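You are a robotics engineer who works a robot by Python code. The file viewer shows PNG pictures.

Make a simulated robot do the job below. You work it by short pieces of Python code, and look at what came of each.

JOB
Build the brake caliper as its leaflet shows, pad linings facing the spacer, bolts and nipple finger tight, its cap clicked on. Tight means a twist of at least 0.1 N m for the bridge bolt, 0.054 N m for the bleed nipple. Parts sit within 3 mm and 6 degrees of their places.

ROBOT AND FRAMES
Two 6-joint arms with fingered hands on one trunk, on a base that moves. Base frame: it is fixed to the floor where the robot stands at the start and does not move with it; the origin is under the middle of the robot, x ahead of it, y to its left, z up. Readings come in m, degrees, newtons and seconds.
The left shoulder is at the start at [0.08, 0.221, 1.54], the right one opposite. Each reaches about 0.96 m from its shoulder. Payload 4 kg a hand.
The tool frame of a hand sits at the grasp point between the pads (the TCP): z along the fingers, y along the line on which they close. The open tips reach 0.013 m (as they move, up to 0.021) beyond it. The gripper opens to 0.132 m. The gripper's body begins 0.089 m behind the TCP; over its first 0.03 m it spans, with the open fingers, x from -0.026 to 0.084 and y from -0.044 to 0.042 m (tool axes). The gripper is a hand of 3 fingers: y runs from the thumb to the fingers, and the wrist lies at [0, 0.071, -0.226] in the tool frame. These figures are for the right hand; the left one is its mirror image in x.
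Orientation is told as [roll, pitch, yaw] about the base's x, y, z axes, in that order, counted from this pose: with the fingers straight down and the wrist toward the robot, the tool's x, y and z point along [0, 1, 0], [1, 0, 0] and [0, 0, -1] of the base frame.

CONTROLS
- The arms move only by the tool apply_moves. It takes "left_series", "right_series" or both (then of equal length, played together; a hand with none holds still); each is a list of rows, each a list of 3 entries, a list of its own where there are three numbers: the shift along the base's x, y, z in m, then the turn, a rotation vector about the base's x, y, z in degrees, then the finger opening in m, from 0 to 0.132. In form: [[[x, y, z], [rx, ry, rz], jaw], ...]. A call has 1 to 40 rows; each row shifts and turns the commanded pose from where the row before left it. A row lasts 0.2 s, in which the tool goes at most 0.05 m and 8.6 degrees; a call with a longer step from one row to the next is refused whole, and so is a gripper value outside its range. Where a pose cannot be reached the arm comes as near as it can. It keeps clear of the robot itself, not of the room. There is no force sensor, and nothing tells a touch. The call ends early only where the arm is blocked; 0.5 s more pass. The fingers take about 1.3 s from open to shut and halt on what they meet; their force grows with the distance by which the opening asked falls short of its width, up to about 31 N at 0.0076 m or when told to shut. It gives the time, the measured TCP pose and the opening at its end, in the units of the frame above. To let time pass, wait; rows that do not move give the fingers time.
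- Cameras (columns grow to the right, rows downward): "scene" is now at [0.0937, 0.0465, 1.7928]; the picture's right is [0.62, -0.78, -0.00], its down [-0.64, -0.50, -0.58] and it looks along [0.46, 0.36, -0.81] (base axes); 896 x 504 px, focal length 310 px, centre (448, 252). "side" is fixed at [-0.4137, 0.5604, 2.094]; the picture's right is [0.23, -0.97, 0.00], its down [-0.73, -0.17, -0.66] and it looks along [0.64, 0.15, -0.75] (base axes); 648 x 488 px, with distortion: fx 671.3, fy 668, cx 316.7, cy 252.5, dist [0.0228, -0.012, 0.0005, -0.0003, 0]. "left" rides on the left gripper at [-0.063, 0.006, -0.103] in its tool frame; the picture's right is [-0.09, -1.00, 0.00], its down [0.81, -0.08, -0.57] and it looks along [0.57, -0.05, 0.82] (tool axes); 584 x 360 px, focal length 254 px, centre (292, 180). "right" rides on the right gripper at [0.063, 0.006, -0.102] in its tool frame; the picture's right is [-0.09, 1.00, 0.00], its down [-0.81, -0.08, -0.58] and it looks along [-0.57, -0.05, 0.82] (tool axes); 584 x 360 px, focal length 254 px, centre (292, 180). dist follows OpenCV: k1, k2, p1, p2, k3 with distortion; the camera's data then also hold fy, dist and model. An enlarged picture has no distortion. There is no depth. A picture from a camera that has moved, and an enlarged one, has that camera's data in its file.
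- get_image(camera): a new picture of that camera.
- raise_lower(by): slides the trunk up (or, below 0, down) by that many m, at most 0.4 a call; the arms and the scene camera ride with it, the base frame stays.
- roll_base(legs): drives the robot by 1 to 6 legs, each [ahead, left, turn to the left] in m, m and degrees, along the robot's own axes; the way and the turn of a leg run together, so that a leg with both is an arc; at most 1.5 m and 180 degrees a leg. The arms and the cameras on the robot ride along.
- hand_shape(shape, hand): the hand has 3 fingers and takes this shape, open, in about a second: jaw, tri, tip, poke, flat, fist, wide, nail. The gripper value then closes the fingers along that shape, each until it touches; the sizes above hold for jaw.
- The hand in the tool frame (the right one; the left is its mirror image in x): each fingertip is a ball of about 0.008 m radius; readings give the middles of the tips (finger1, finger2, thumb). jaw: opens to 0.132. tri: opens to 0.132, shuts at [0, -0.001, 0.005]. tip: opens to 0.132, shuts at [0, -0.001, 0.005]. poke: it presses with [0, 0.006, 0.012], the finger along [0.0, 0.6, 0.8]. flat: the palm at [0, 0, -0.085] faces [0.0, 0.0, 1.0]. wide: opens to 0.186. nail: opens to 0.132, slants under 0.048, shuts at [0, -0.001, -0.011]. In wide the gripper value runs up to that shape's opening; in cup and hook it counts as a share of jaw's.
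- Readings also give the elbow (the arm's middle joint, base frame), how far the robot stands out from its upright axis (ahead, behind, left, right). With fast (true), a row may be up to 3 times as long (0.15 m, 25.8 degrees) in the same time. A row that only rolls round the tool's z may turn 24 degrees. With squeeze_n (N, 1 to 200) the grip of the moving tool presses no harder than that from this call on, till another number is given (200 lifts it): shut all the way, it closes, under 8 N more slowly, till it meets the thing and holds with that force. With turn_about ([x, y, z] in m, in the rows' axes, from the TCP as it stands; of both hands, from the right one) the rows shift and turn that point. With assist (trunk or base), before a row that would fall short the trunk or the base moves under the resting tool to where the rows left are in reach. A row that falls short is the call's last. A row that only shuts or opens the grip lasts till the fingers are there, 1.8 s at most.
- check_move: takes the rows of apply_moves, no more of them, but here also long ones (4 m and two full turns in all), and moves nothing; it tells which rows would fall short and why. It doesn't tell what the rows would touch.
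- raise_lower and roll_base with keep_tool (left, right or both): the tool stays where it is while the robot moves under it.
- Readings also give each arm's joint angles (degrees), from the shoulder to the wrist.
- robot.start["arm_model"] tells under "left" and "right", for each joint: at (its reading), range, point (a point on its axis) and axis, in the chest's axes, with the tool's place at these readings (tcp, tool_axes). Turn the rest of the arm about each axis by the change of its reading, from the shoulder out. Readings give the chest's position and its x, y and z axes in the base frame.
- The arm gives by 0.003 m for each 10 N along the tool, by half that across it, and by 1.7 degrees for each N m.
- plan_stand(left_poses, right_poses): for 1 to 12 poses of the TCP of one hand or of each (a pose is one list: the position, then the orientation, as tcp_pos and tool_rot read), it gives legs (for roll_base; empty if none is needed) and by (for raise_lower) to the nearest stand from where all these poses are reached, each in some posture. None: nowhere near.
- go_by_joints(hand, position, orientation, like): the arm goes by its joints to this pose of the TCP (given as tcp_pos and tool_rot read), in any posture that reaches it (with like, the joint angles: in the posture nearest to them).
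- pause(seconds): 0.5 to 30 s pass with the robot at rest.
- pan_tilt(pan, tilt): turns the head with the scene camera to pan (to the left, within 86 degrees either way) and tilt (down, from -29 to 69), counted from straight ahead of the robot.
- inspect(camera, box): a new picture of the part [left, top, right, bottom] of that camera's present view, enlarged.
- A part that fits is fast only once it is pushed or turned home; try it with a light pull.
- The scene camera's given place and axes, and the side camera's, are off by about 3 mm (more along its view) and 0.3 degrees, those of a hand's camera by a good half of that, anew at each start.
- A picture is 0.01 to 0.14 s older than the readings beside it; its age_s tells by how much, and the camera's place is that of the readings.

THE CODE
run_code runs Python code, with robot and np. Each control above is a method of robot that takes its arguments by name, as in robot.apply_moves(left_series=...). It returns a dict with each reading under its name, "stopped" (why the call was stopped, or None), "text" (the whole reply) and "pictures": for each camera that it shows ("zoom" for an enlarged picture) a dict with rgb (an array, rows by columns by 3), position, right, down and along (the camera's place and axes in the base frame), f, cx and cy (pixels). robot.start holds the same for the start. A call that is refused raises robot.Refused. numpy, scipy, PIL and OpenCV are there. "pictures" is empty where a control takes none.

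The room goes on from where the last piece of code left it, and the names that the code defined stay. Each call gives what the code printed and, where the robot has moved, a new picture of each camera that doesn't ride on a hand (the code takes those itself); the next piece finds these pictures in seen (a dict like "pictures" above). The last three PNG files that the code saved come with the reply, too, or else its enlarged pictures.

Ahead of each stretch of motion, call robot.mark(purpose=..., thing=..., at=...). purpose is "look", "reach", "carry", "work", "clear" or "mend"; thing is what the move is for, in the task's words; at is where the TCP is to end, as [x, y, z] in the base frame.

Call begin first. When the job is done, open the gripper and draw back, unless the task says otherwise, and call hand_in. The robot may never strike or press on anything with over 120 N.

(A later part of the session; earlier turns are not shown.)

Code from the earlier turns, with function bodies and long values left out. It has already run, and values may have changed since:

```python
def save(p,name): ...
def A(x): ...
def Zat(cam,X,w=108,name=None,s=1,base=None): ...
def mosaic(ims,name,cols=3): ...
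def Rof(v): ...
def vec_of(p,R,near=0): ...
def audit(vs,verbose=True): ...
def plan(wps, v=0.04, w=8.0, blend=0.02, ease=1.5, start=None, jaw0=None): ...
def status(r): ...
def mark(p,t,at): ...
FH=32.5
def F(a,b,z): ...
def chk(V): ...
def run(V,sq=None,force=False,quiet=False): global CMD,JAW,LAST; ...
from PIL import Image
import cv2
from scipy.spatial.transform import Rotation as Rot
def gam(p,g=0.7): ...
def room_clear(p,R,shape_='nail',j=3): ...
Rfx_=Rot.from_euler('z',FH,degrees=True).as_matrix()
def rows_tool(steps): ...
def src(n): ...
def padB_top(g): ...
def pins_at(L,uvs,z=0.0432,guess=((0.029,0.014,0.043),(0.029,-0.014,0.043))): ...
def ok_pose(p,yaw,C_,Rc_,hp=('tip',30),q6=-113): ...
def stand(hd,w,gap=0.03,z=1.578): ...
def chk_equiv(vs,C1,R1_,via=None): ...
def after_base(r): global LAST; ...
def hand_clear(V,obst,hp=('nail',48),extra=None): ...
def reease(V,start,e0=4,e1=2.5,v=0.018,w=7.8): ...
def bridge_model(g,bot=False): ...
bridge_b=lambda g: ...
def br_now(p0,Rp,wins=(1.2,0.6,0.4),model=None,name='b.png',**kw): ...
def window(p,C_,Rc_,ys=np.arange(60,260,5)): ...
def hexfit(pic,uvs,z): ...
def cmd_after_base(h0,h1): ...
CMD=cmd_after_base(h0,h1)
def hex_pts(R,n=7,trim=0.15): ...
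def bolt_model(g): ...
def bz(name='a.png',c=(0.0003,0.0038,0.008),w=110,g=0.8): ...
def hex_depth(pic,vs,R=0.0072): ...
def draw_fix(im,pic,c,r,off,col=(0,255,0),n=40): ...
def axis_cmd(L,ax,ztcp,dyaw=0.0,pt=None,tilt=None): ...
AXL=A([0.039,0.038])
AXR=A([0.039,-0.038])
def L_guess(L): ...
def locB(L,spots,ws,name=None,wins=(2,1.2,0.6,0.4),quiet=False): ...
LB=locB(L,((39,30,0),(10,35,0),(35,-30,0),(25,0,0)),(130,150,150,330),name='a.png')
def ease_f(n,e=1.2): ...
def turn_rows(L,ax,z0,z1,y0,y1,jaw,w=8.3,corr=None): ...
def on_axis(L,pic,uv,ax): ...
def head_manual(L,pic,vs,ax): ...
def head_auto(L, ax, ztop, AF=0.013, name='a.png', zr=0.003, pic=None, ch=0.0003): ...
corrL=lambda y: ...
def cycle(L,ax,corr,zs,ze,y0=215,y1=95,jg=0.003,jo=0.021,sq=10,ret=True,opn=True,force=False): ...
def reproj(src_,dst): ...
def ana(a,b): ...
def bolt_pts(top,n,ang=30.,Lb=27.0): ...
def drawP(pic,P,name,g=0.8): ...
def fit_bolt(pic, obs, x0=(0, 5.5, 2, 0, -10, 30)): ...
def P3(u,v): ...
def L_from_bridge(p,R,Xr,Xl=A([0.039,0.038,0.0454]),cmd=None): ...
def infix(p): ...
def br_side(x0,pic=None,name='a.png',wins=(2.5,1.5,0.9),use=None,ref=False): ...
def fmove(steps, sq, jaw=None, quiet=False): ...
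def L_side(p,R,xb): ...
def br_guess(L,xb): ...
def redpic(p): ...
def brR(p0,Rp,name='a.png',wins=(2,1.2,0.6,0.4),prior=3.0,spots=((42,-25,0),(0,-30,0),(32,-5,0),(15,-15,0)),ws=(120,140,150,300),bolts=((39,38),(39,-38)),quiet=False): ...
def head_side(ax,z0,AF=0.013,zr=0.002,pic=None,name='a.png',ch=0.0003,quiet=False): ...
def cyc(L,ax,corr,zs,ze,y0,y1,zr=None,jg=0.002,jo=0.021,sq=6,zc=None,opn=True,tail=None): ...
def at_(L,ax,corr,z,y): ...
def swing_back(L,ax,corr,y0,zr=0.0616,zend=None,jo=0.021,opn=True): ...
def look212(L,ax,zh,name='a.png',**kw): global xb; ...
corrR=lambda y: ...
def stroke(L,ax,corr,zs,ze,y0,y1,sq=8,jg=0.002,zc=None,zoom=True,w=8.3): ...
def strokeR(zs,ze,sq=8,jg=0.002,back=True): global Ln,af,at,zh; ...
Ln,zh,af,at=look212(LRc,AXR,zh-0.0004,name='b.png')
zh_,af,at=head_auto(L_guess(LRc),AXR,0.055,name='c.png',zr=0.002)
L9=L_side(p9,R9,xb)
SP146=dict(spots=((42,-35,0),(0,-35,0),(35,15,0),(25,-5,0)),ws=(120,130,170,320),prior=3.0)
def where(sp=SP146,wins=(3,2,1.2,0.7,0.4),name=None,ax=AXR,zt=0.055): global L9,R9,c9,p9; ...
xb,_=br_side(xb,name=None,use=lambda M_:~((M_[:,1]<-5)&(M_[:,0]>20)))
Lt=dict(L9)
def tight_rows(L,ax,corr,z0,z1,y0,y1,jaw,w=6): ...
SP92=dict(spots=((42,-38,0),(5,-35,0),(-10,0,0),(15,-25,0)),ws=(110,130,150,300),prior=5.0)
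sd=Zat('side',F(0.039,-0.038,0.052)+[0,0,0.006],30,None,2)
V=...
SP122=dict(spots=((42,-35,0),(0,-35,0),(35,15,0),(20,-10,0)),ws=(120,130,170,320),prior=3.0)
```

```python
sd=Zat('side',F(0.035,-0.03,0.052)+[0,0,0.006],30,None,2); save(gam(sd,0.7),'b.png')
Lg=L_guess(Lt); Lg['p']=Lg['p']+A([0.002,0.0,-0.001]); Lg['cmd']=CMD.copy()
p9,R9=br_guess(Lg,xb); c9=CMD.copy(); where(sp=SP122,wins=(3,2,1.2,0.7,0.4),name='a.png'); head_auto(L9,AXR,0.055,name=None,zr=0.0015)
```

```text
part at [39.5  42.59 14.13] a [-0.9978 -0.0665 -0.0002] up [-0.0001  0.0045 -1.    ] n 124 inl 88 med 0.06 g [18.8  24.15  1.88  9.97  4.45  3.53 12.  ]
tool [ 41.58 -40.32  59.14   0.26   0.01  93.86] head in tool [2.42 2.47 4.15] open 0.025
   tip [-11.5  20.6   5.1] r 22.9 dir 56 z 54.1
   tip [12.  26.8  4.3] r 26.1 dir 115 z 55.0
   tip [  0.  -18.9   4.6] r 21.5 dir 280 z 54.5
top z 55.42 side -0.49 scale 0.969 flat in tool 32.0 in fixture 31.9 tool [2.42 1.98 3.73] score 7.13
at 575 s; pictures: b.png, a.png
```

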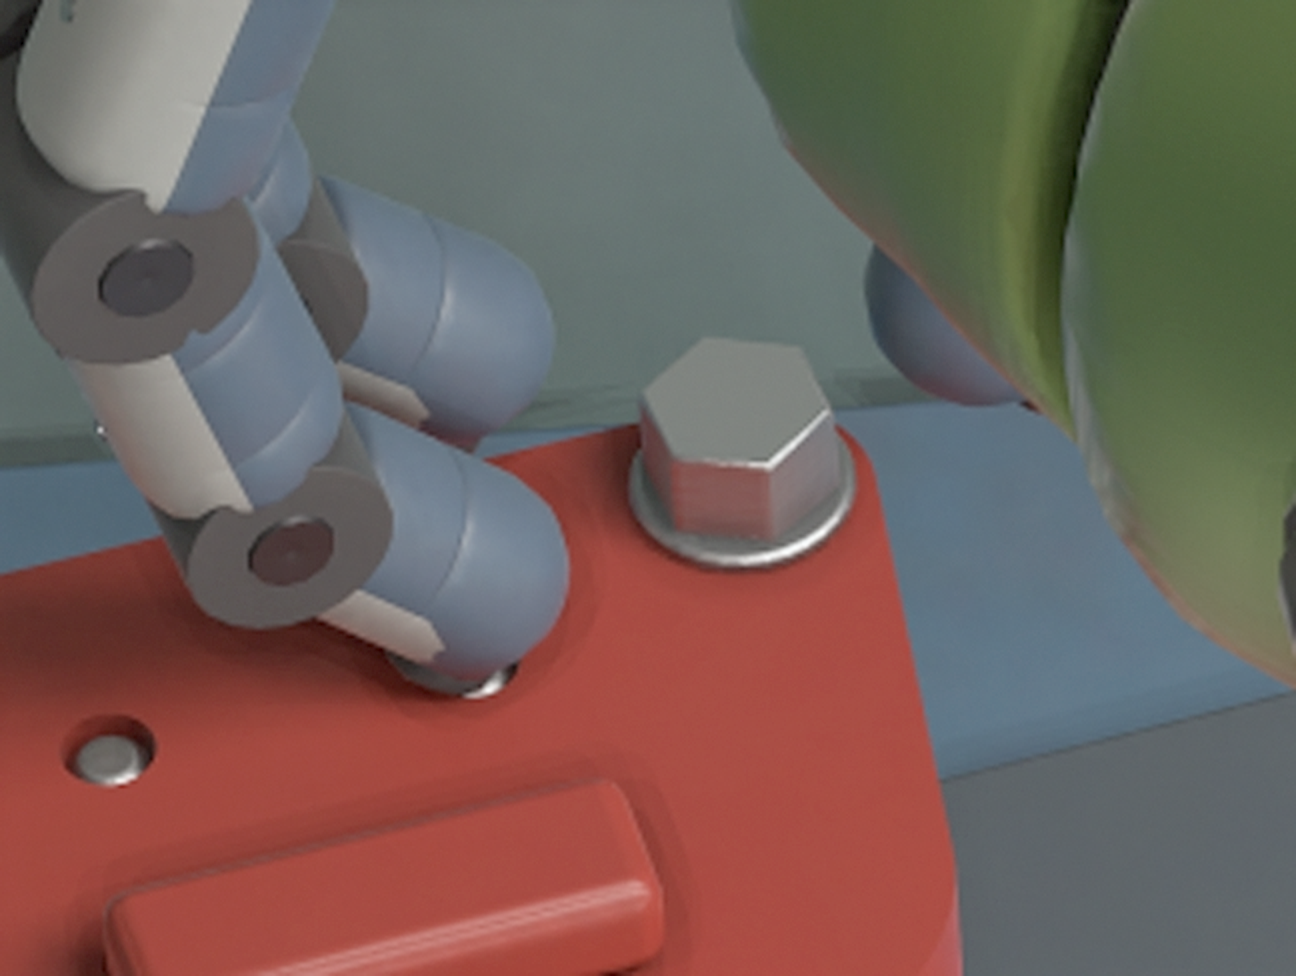

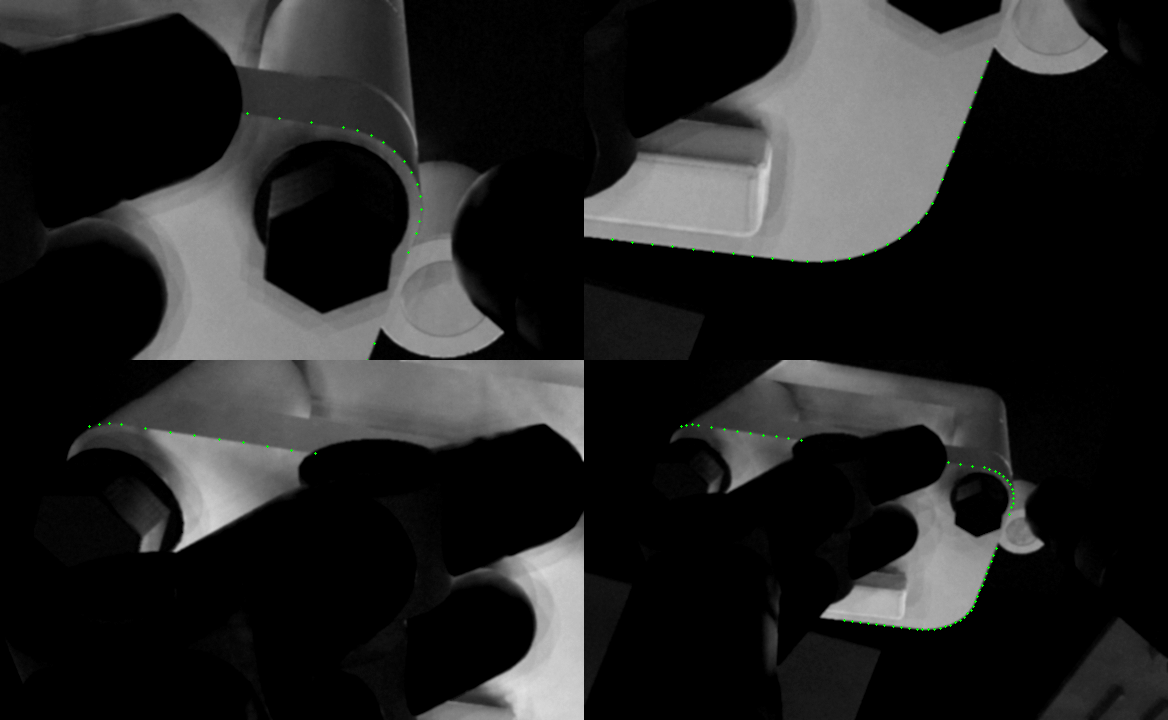

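```python
mark('work','bridge bolt',F(0.039,-0.038,0.057))
V=rows_tool([(0,0,-2.0,0.025),(0,0,-3.5,0.025),(0.3,-0.4,-3.5,0.018),(0.5,-0.6,-2.5,0.013)])
r=run(V,sq=8,force=True); z9=bz('a.png')
p9=p9+A([-0.0015,0.001,0]); where(sp=SP122,wins=(3,2,1.2,0.7,0.4)); head_auto(L9,AXR,0.055,name=None,zr=0.0015)
```

```text
t 577.4 stop None | tcp [0.6055 0.919  0.9886] tilt [0. 0.] yaw 125.9 | meas-cmd mm [ 0.2  0.2 -2.3] [-0.28  0.22 -0.1 ] | open 0.0143 trunk 1.5788
part at [37.69 45.13 14.52] a [-0.9975 -0.07   -0.0002] up [-0.0001  0.0045 -1.    ] n 81 inl 60 med 0.069 g [18.8  24.15  1.88  9.97  4.45  3.53 12.  ]
tool [ 40.09 -42.84  59.52   0.26   0.01  94.07] head in tool [0.75 4.88 4.55] open 0.0143
   tip [-11.7  14.6   5.1] r 15.8 dir 42 z 54.5
   tip [12.4 15.8  4.8] r 16.0 dir 141 z 54.8
   tip [ -0.1 -13.7   4.1] r 18.6 dir 277 z 55.4
top z 55.23 side -0.66 scale 0.974 flat in tool 30.3 in fixture 33.8 tool [0.75 4.23 4.32] score 7.18
at 577 s; pictures: scene, side, a.png
```

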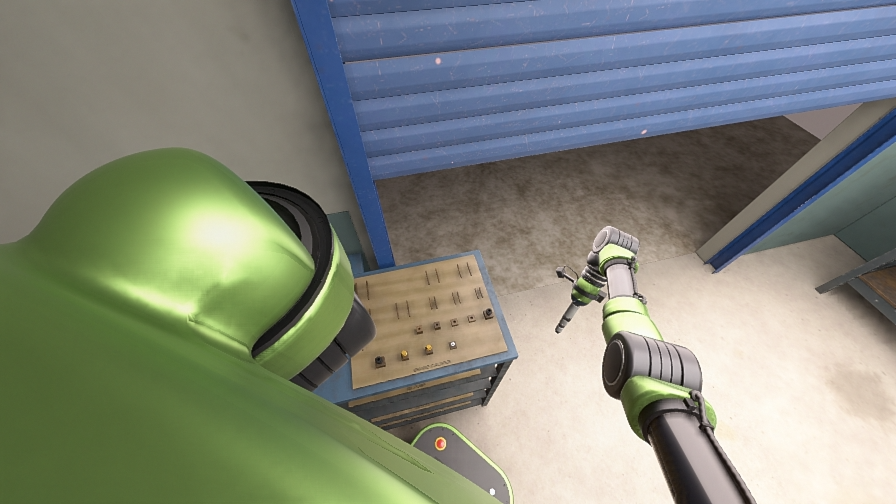

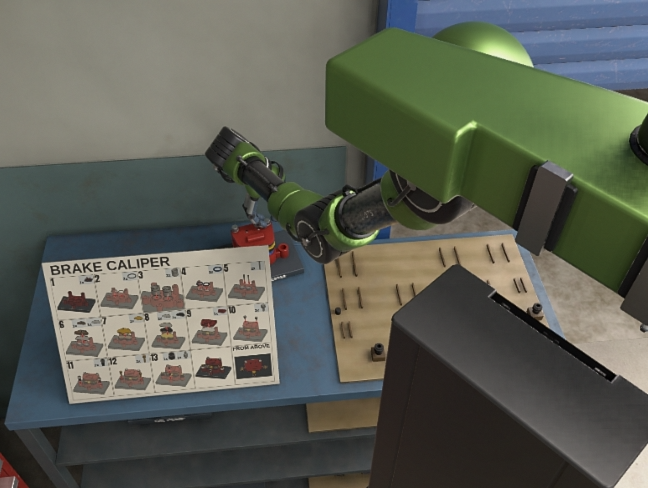

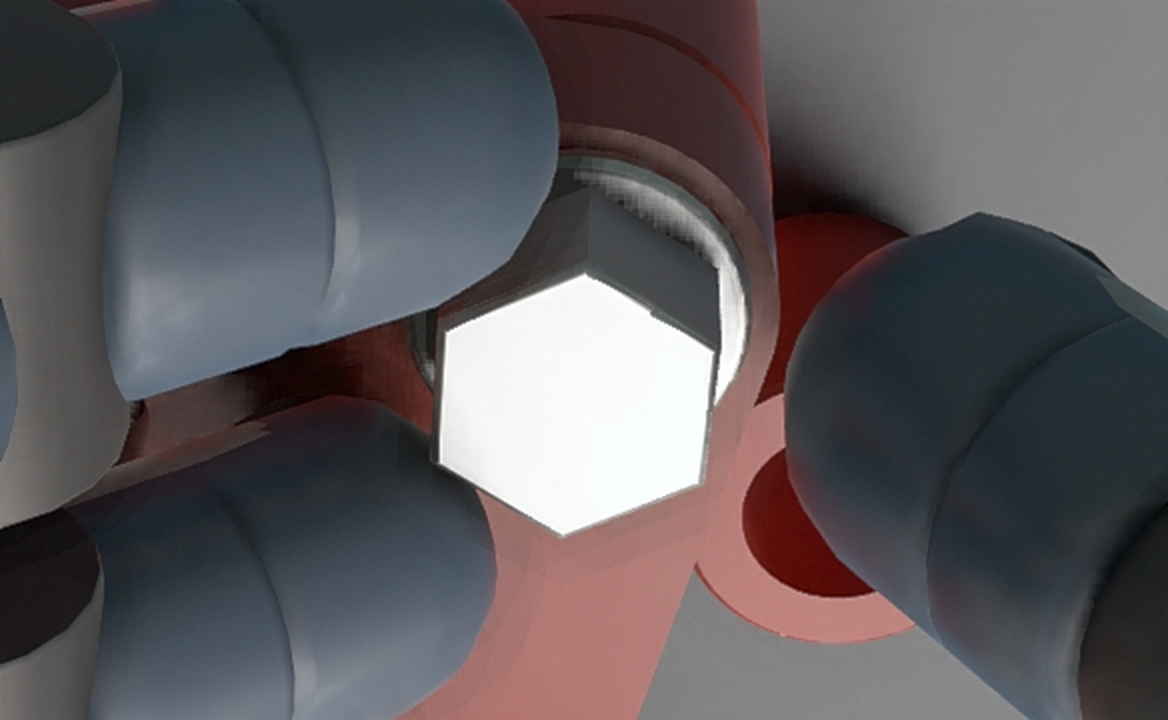

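```python
r=robot.pause(seconds=1.0); LAST=r; status(r); where(sp=SP122,wins=(2,1.2,0.7,0.4)); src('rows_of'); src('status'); print(r['text'][:300])
```

```text
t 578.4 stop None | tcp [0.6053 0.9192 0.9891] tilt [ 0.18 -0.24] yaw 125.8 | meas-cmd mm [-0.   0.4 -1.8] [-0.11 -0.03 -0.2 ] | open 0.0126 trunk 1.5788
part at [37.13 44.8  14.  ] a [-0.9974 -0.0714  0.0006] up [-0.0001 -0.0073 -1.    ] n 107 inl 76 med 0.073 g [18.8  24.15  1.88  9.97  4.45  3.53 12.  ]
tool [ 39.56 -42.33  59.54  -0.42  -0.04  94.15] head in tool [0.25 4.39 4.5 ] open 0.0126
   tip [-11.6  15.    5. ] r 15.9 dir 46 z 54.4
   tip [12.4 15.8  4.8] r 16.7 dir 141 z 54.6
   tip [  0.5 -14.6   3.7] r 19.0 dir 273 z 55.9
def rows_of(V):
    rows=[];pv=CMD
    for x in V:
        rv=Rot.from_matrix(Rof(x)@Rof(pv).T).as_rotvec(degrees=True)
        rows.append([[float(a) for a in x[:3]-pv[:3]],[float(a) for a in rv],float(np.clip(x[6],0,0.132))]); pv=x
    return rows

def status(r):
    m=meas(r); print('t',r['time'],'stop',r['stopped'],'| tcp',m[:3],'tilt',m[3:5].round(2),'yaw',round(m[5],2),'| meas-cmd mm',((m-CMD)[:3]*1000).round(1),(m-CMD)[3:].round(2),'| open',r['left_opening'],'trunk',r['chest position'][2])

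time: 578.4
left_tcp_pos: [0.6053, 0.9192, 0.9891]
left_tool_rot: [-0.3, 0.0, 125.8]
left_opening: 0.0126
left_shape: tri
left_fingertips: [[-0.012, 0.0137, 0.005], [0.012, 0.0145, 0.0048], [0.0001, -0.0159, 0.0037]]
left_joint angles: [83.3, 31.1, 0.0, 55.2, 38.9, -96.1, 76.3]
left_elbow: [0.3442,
at 578 s; pictures: scene, side, 2732_zoom.png, 2733_zoom.png, 2734_zoom.png
```

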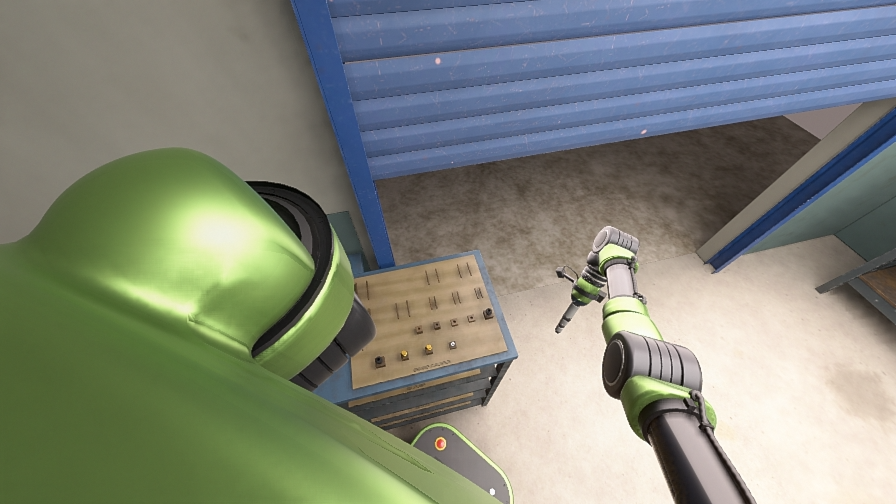

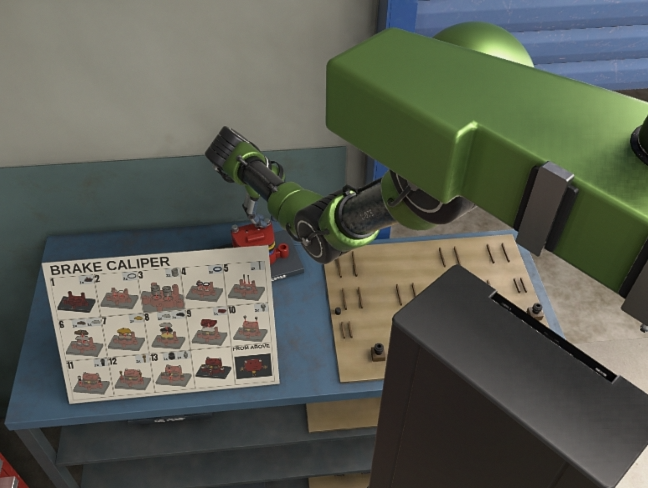

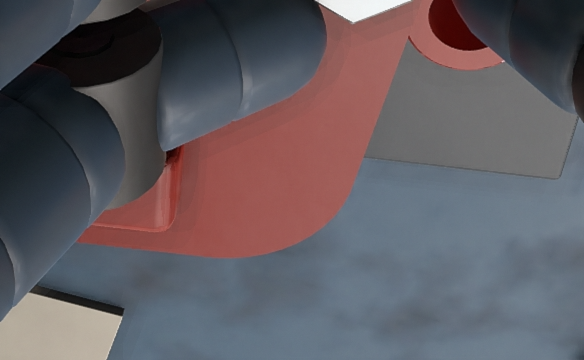

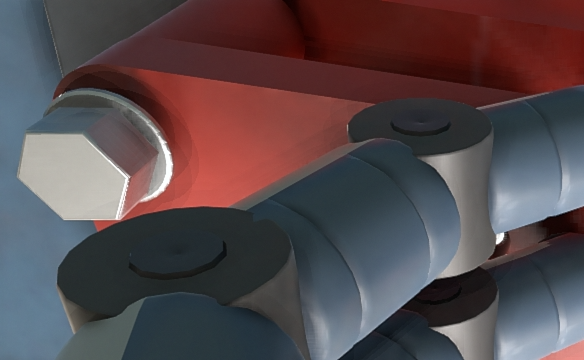

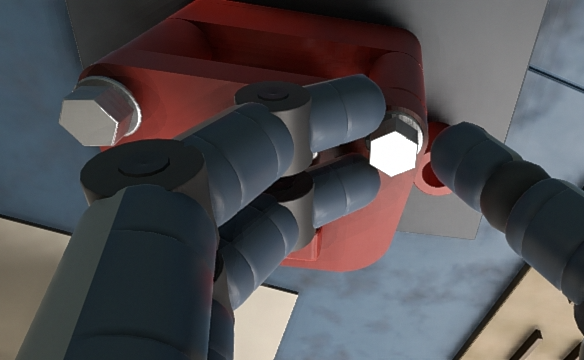

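```python
def rows_of(V):
    # rows rounded to 0.1 mm / 0.01 degree with the remainder carried on, so that no rounding can add up
    rows=[]; p=CMD[:3].copy(); Rp=Rof(CMD)
    for x in V:
        d=np.round(x[:3]-p,4); rv=np.round(Rot.from_matrix(Rof(x)@Rp.T).as_rotvec(degrees=True),2)
        rows.append([[float(a) for a in d],[float(a) for a in rv],float(np.round(np.clip(x[6],0,0.132),4))]); p=p+d; Rp=Rot.from_rotvec(rv,degrees=True).as_matrix()@Rp
    return rows
V=rows_tool([(0,0,2.0,0.012),(0,0,4.2,0.009),(0,0,5.6,0.004),(0,0,6.2,0.0),(0,0,6.2,0.0)])
r=run(V,sq=8,force=True); z9=bz('a.png'); p9=p9+A([0,0,0.003]); where(sp=SP122)
```

```text
t 579.5 stop None | tcp [0.606  0.9191 0.988 ] tilt [ 0.2 -0.1] yaw 125.8 | meas-cmd mm [0.7 0.3 3.3] [-0.09  0.11 -0.2 ] | open 0.0125 trunk 1.5782
part at [36.89 43.99 12.02] a [-0.9974 -0.0721  0.0006] up [-0.0001 -0.0072 -1.    ] n 95 inl 73 med 0.08 g [18.8  24.15  1.88  9.97  4.45  3.53 12.  ]
tool [ 39.3  -41.52  57.54  -0.41  -0.04  94.19] head in tool [0.04 3.55 2.51] open 0.0125
   tip [-12.   10.6   2.9] r 13.9 dir 35 z 54.6
   tip [11.9 11.5  3. ] r 14.3 dir 150 z 54.5
   tip [ 0.3 -9.7  2.2] r 13.3 dir 273 z 55.4
at 580 s; pictures: scene, side, a.png
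```

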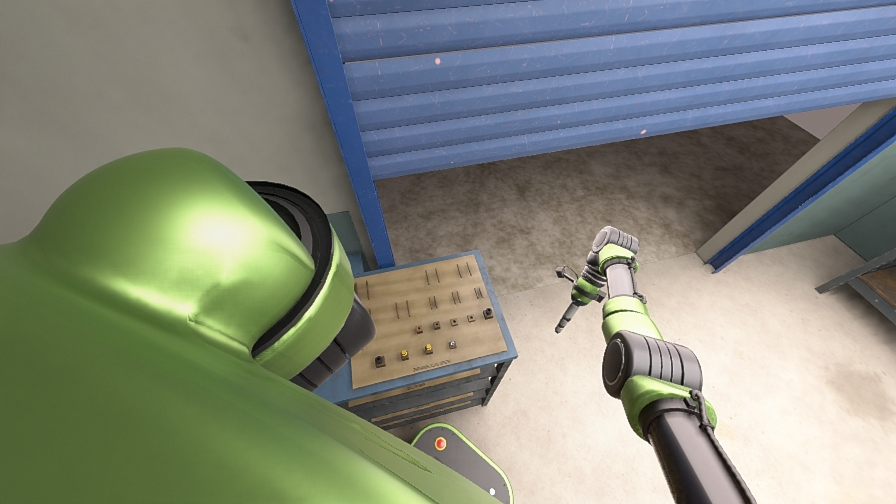

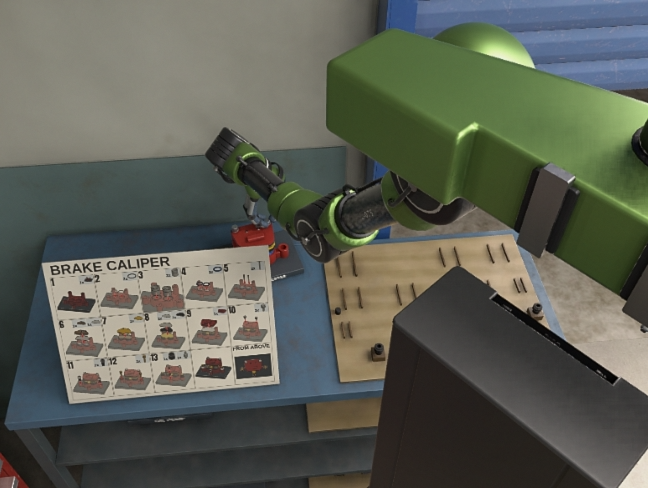

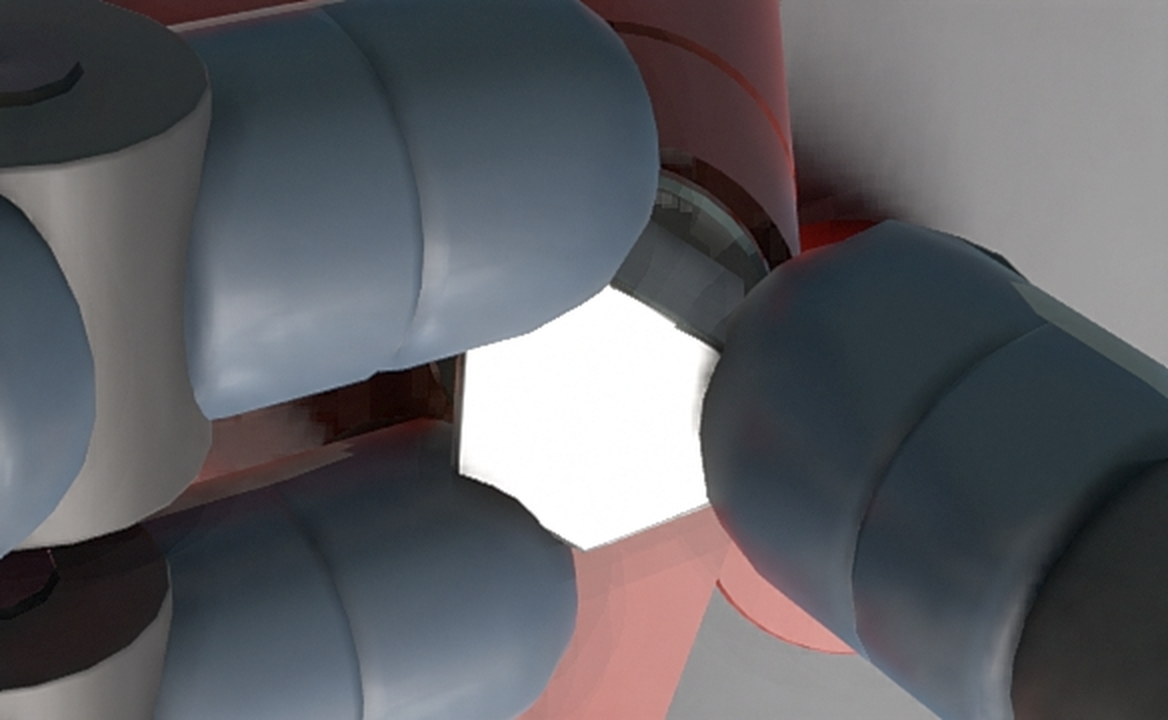

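```python
Lt=dict(L9); ptb=A([0.0003,0.0033,0.0]); z0=L9['p'][2]
V=np.vstack([[np.r_[at_(Lt,AXR,corrR,z0-0.0025,126),0.0]],tight_rows(Lt,AXR,corrR,z0-0.0036,z0-0.0042,126,88,0.0,w=5.5)]); print(chk(V),((V[[0,1,-1],:3]-CMD[:3])*1000).round(1))
r=run(V,sq=18,force=True); z9=bz('a.png'); p9=p9+A([0,0,0.003]); where(sp=SP92)
sd=Zat('side',F(0.039,-0.038,0.052)+[0,0,0.006],30,None,2); save(gam(sd,0.7),'b.png')
```

```text
ok [[ 0.1  0.3 -2.5]
 [-0.   0.3 -3.6]
 [-1.2 -0.2 -3.9]]
t 581.9 stop None | tcp [0.6012 0.9194 0.9856] tilt [0.81 0.28] yaw 88.4 | meas-cmd mm [-2.9  0.8  4.8] [0.3  0.63 0.4 ] | open 0.0115 trunk 1.5794
part at [51.54 12.16  9.42] a [-0.7977  0.603   0.0047] up [-0.0068 -0.0013 -1.    ] n 65 inl 41 med 0.074 g [18.8  24.15  1.88  9.97  4.45  3.53 12.  ]
tool [ 33.07 -41.13  54.99  -0.3   -0.27  52.97] head in tool [-2.85  6.07  0.  ] open 0.0115
   tip [-11.3  11.9   3.3] r 10.3 dir 357 z 51.8
   tip [12.8  7.3  2.7] r 15.7 dir 138 z 52.2
   tip [  0.2 -11.2   3.3] r 17.5 dir 223 z 51.7
at 582 s; pictures: scene, side, a.png, b.png
```

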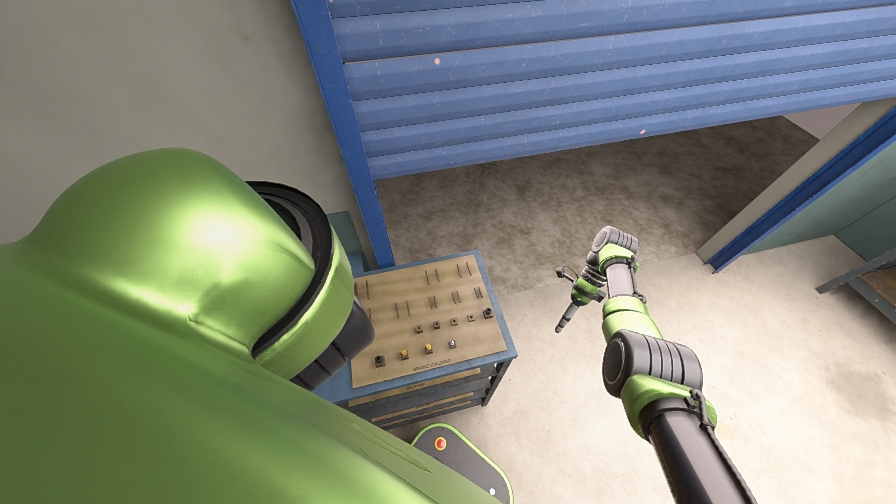

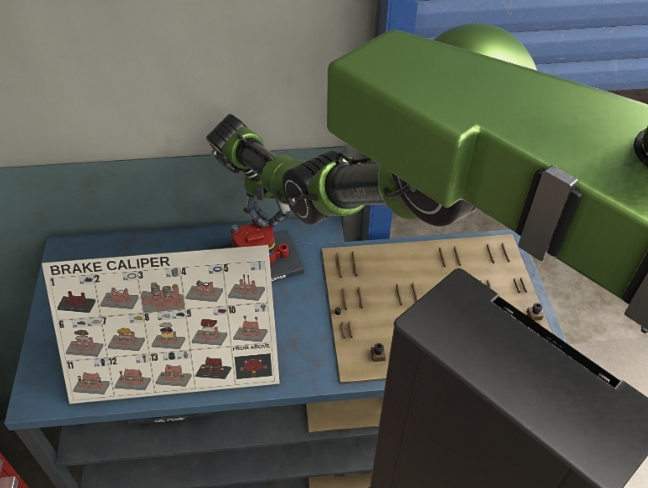

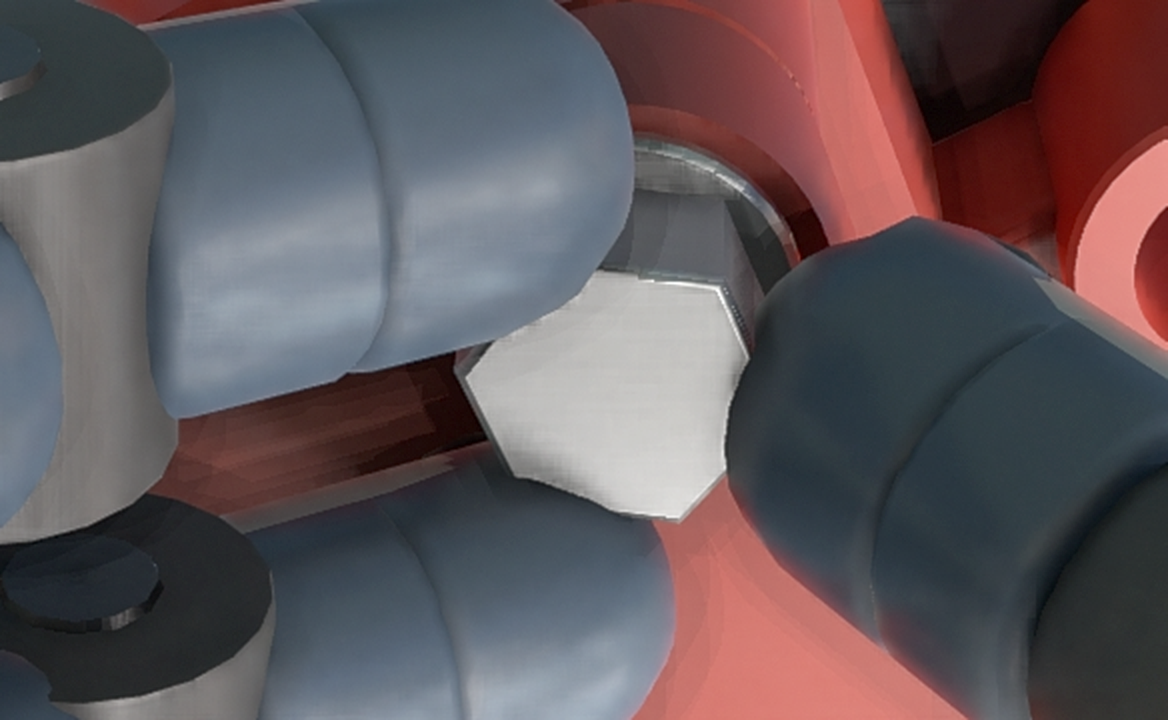

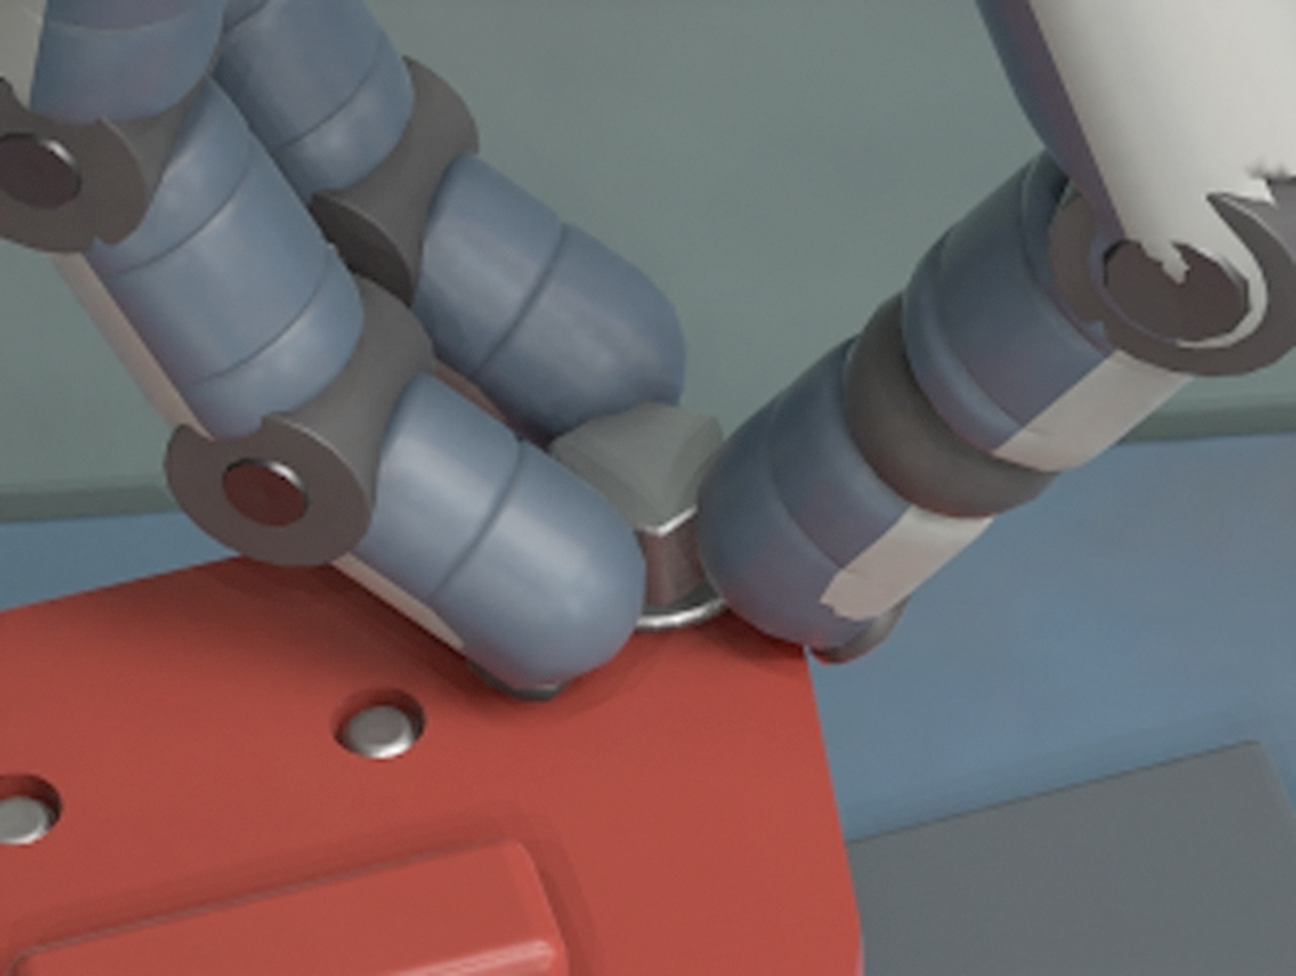

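```python
mark('reach','bridge bolt',F(0.044,0.038,0.061))
c0=CMD.copy(); pl=A([0.5656,0.9888,1.0068])
V0=np.array([np.r_[c0[:2],c0[2]+dz,c0[3:],j] for dz,j in ((0.003,0.012),(0.009,0.018),(0.020,0.021))])
V1=plan([(c0[0]-0.004,c0[1]+0.008,1.013,100,0.024,0,0),(0.575,0.975,1.016,190,0.024,0,0),(*pl,215,0.024,0,0)],v=0.03,w=8,blend=0.01,ease=1.5,start=V0[-1,:6],jaw0=0.021)
V=np.vstack([V0,V1]); print(len(V),audit(V),chk(V)); print(V.round(4)[:7])
print(min(room_clear(v[:3],Rof(v),'tip',20)[1] for v in V))
```

```text
20 {'joint': (5.092, 2), 'elbow': (32.511, 0), 'leaf': (0.037, 19), 'camleaf': (0.161, 19), 'post': (0.181, 2), 'wall': (0.002, 4)} ok
[[  0.6041   0.9186   0.9838   0.5058  -0.3475  87.9988   0.012 ]
 [  0.6041   0.9186   0.9898   0.5058  -0.3475  87.9988   0.018 ]
 [  0.6041   0.9186   1.0008   0.5058  -0.3475  87.9988   0.021 ]
 [  0.6029   0.921    1.0044   0.3562  -0.2447  91.547    0.0219]
 [  0.6003   0.9263   1.0122   0.0338  -0.0232  99.5314   0.0238]
 [  0.598    0.9307   1.0133   0.       0.     107.525    0.024 ]
 [  0.5958   0.935    1.0135   0.       0.     115.519    0.024 ]]
0.004
at 582 s; pictures: scene, side
```

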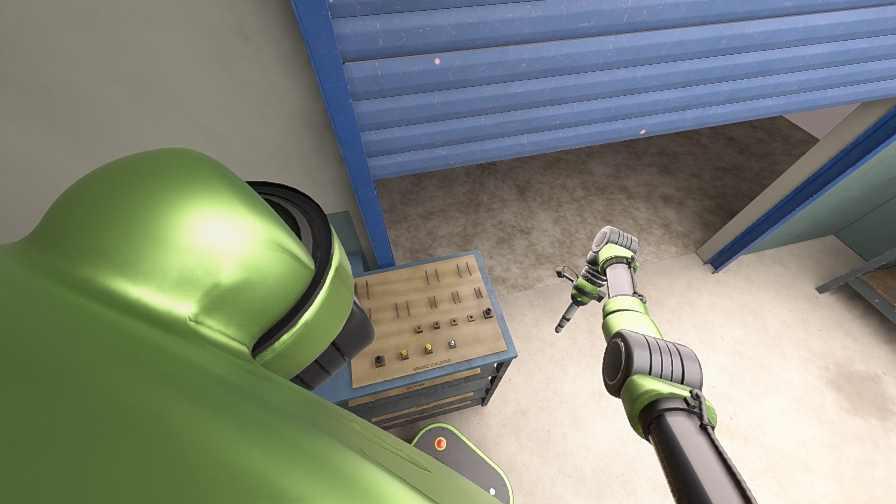

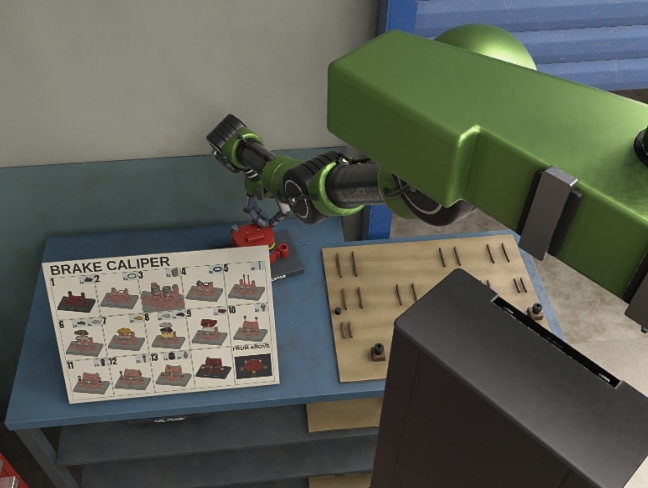

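```python
r=run(V,sq=8,force=True); print(LAST['left_fingertips'])
_,_,I2=head_side(AXR,0.0547,name=None,zr=0.0012); Image.fromarray(cv2.resize(I2,(1296,976))).save('b.png')
xb,_=br_side(xb,name=None,use=lambda M_:~((M_[:,1]>5)&(M_[:,0]>10))&~((M_[:,1]<-26)&(M_[:,0]>26)))
SPL=dict(spots=((42,25,0),(0,30,0),(32,-10,0),(20,0,0)),ws=(130,140,170,330),prior=1.0)
Lg=L_guess(LB); Lg['p']=Lg['p']+A([0,0,-0.004]); p9,R9=br_guess(Lg,xb); c9=CMD.copy()
where(sp=SPL,wins=(4,3,2,1.2,0.7,0.4),name='a.png',ax=AXL,zt=0.0593); head_auto(L9,AXL,0.0593,name='c.png',zr=0.0015)
```

```text
t 586.5 stop None | tcp [0.5681 0.9889 1.0048] tilt [-0.29 -0.45] yaw 215.0 | meas-cmd mm [ 2.5  0.1 -2. ] [-0.29 -0.45 -0.  ] | open 0.0235 trunk 1.5786
[[-0.0119, 0.0202, 0.0054], [0.0123, 0.0183, 0.0053], [0.0006, -0.0218, 0.0036]]
side: top z 54.66 db -0.25 flat 22.7 score 4.02
bridge [-0.04  0.33 -0.68] holes [39.51 37.97 45.2 ] [ 38.61 -38.03  45.2 ] n 63 med 0.1
part at [35.11 47.19 29.72] a [ 0.0614 -0.9981  0.0086] up [ 0.0061 -0.0083 -0.9999] n 135 inl 104 med 0.049 g [18.8  24.15  1.88  9.97  4.45  3.53 12.  ]
tool [ 45.28  38.15  75.1   -0.33  -0.49 182.64] head in tool [-0.24  6.41 15.74] open 0.0235
   tip [-11.5  21.5   5.4] r 18.9 dir 146 z 69.4
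   tip [12.7 19.6  5.3] r 18.5 dir 227 z 69.7
   tip [  1.  -20.5   3.6] r 26.8 dir 0 z 71.7
top z 58.9 side 0.16 scale 0.975 flat in tool 24.5 in fixture 8.1 tool [-0.24  6.57 16.14] score 5.52
at 587 s; pictures: scene, side, b.png, a.png, c.png
```

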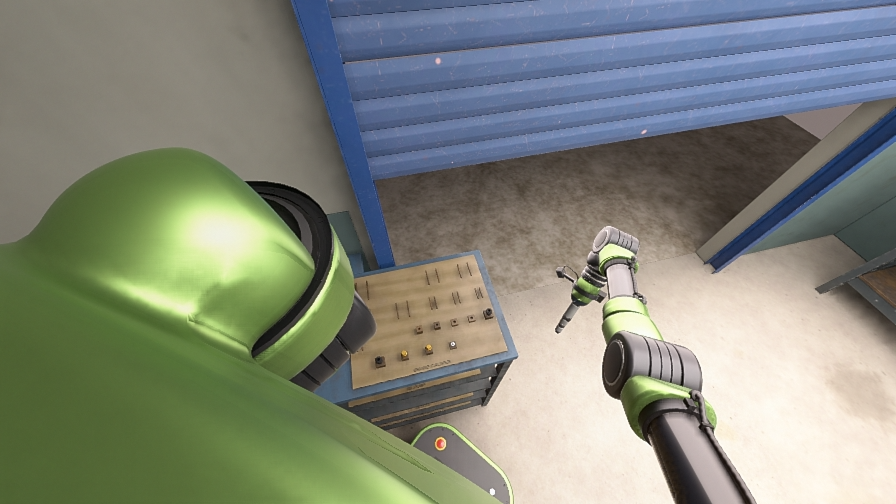

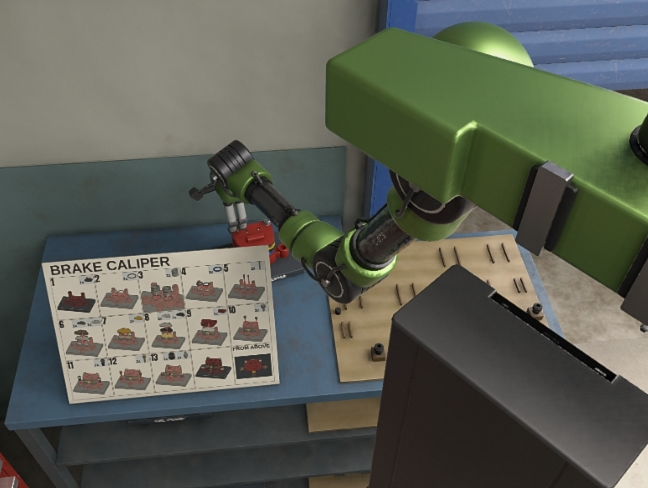

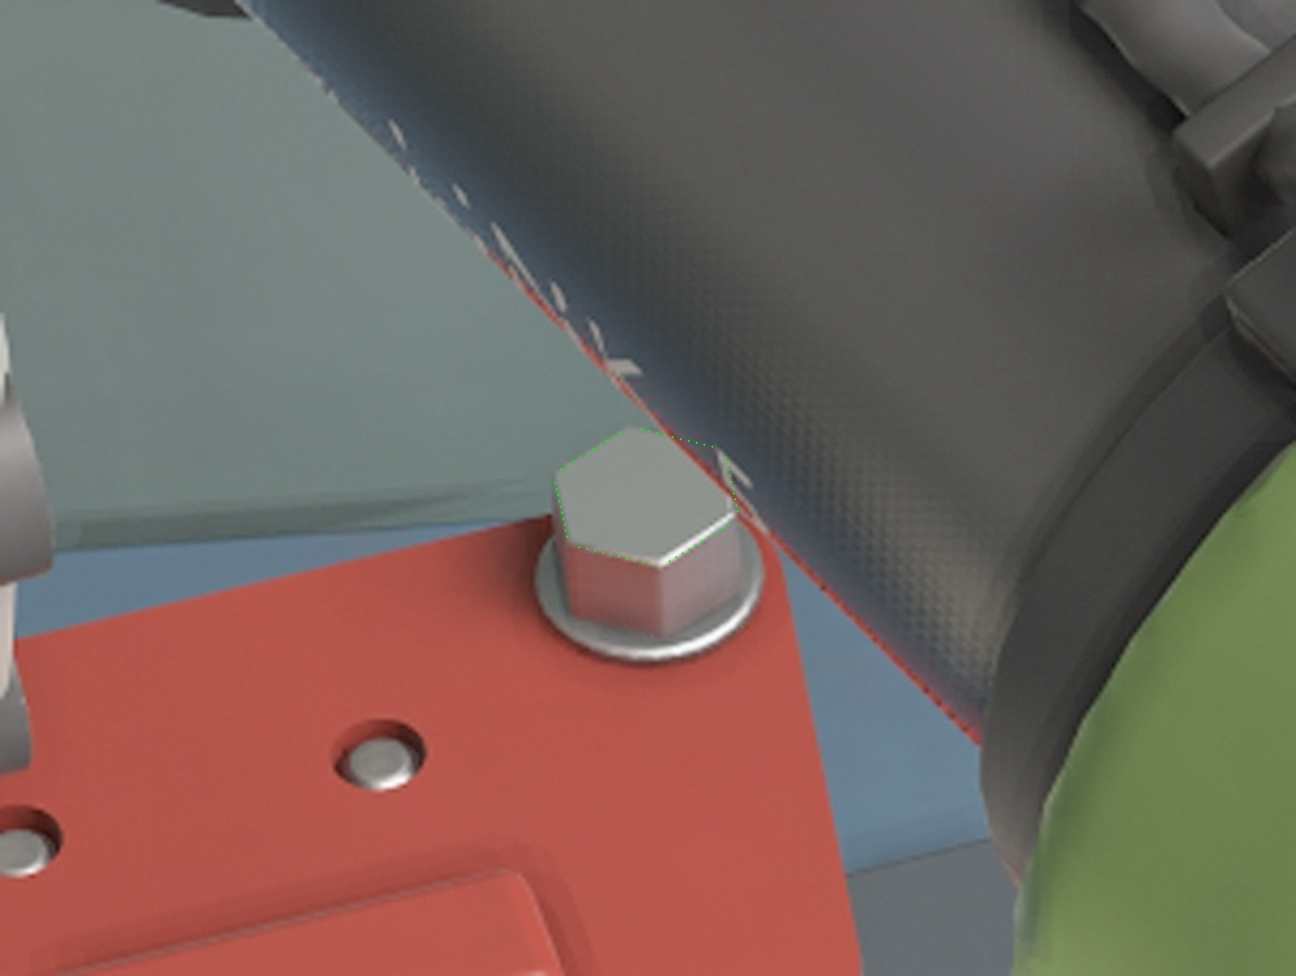

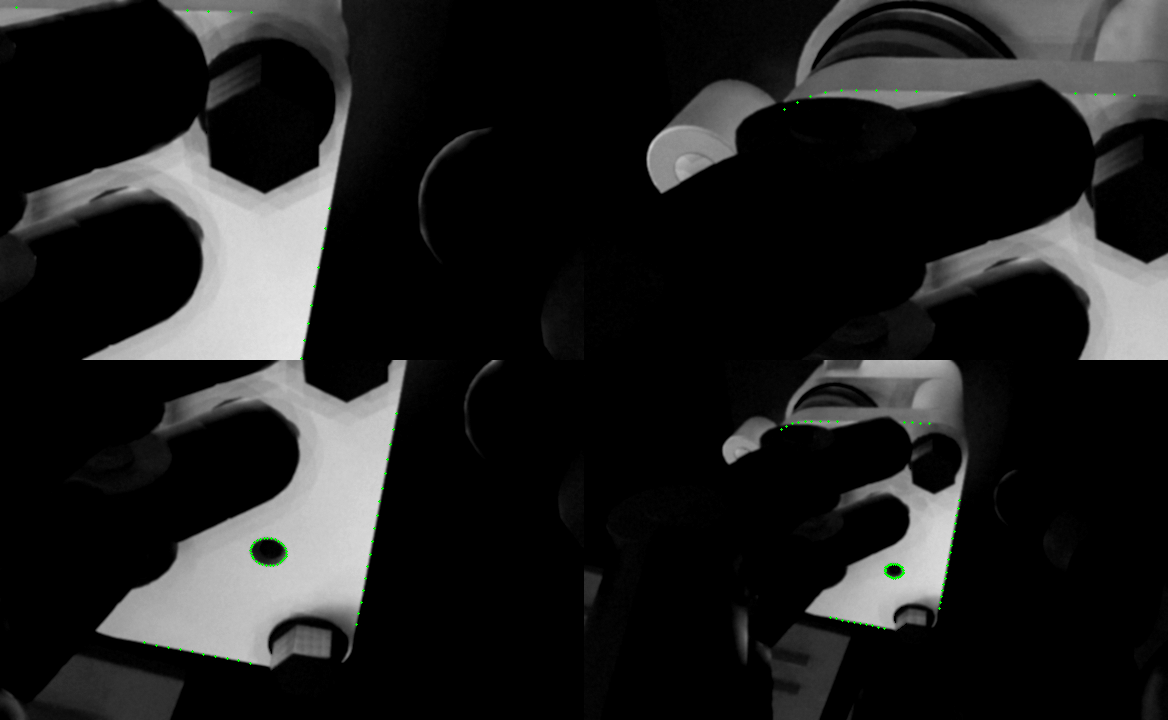

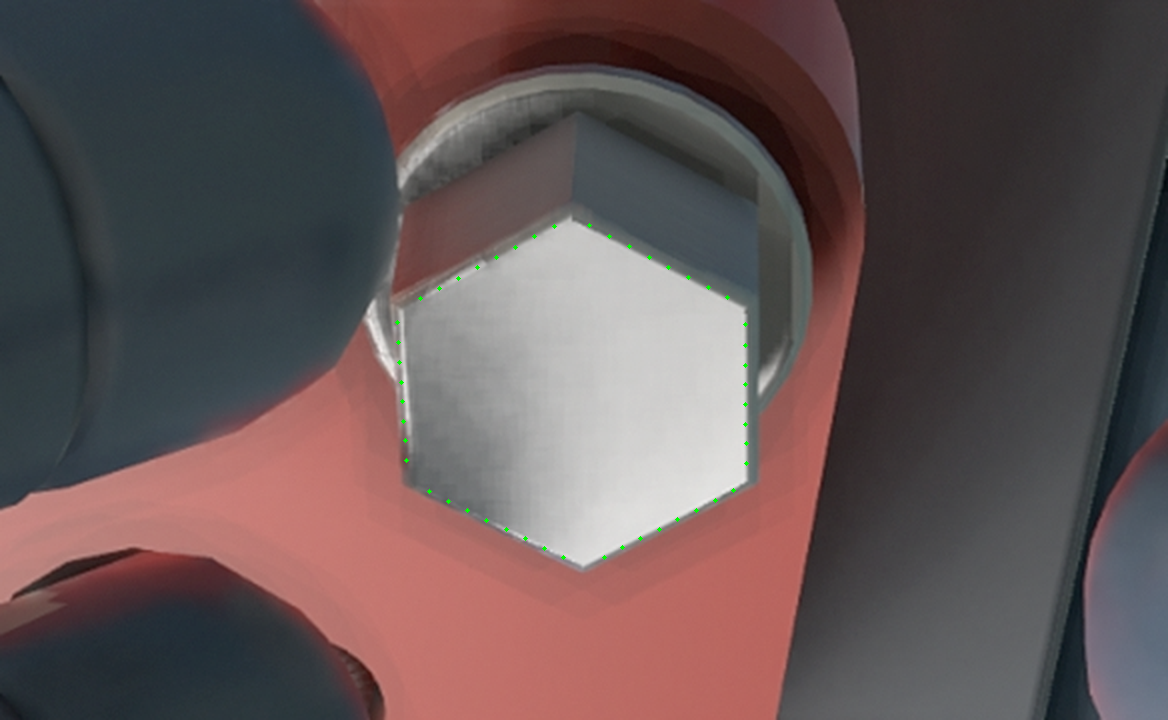

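```python
mark('work','bridge bolt',F(0.044,0.038,0.060))
LL=dict(L9); ptb=A([0.0,0.0048,0.0]); dLL=np.zeros(3)
corrL=lambda y: -(Rfx_@dLL)*(215-y)/120
V=np.array([np.r_[at_(LL,AXL,corrL,z_,215),j] for z_,j in ((0.072,0.023),(0.066,0.021),(0.062,0.019))]); run(V,sq=8,quiet=True)
def lookL(zh):
    global xb
    Lg=L_guess(LL); global p9,R9,c9,L9
    p9,R9=brR(*br_guess(Lg,xb),name=None,quiet=True,wins=(2.5,1.5,0.8,0.4),**SPL); L9=L_side(p9,R9,xb); c9=CMD.copy()
    print('tool',vec_of(L9['p']*1000,L9['R'],CMD[5]-FH).round(2),'dev',((L9['p']-Lg['p'])*1000).round(2))
    return head_auto(L9,AXL,zh,zr=0.0012,name='b.png')
def strokeL(zs,ze,sq=8,jg=0.002,back=True,zr=0.0613):
    global zh,af,at
    zg=stroke(LL,AXL,corrL,zs,ze,215,95,sq=sq,jg=jg,zc=zs+0.0003); out=[cv2.resize(gam(zg,0.8)['rgb'],(648,400))]
    sd=Zat('side',F(0.039,0.038,0.052)+[0,0,0.006],30,None,1); out.append(cv2.resize(gam(sd,0.7)['rgb'][40:440],(648,400)))
    if back:
        swing_back(LL,AXL,corrL,215,zr=zr,zend=0.0606); zh,af,at=lookL(zh-0.0004)
    return out
zh=0.0589
gs=strokeL(0.0602,0.0599); mosaic(gs,'a.png',cols=2)
```

```text
t 592.5 tips y [ 8.9  9.1 -9.2] z [3.9 4.3 3.2] x [-11.9  12.    0.1] open 0.0061
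tool [ 43.57  38.64  60.62   0.29  -0.02 182.64] dev [-0.22  0.41  0.02]
top z 58.63 side 0.37 scale 0.987 flat in tool 22.3 in fixture 10.3 tool [0.44 4.96 1.98] score 7.01
at 597 s; pictures: scene, side, b.png, a.png
```

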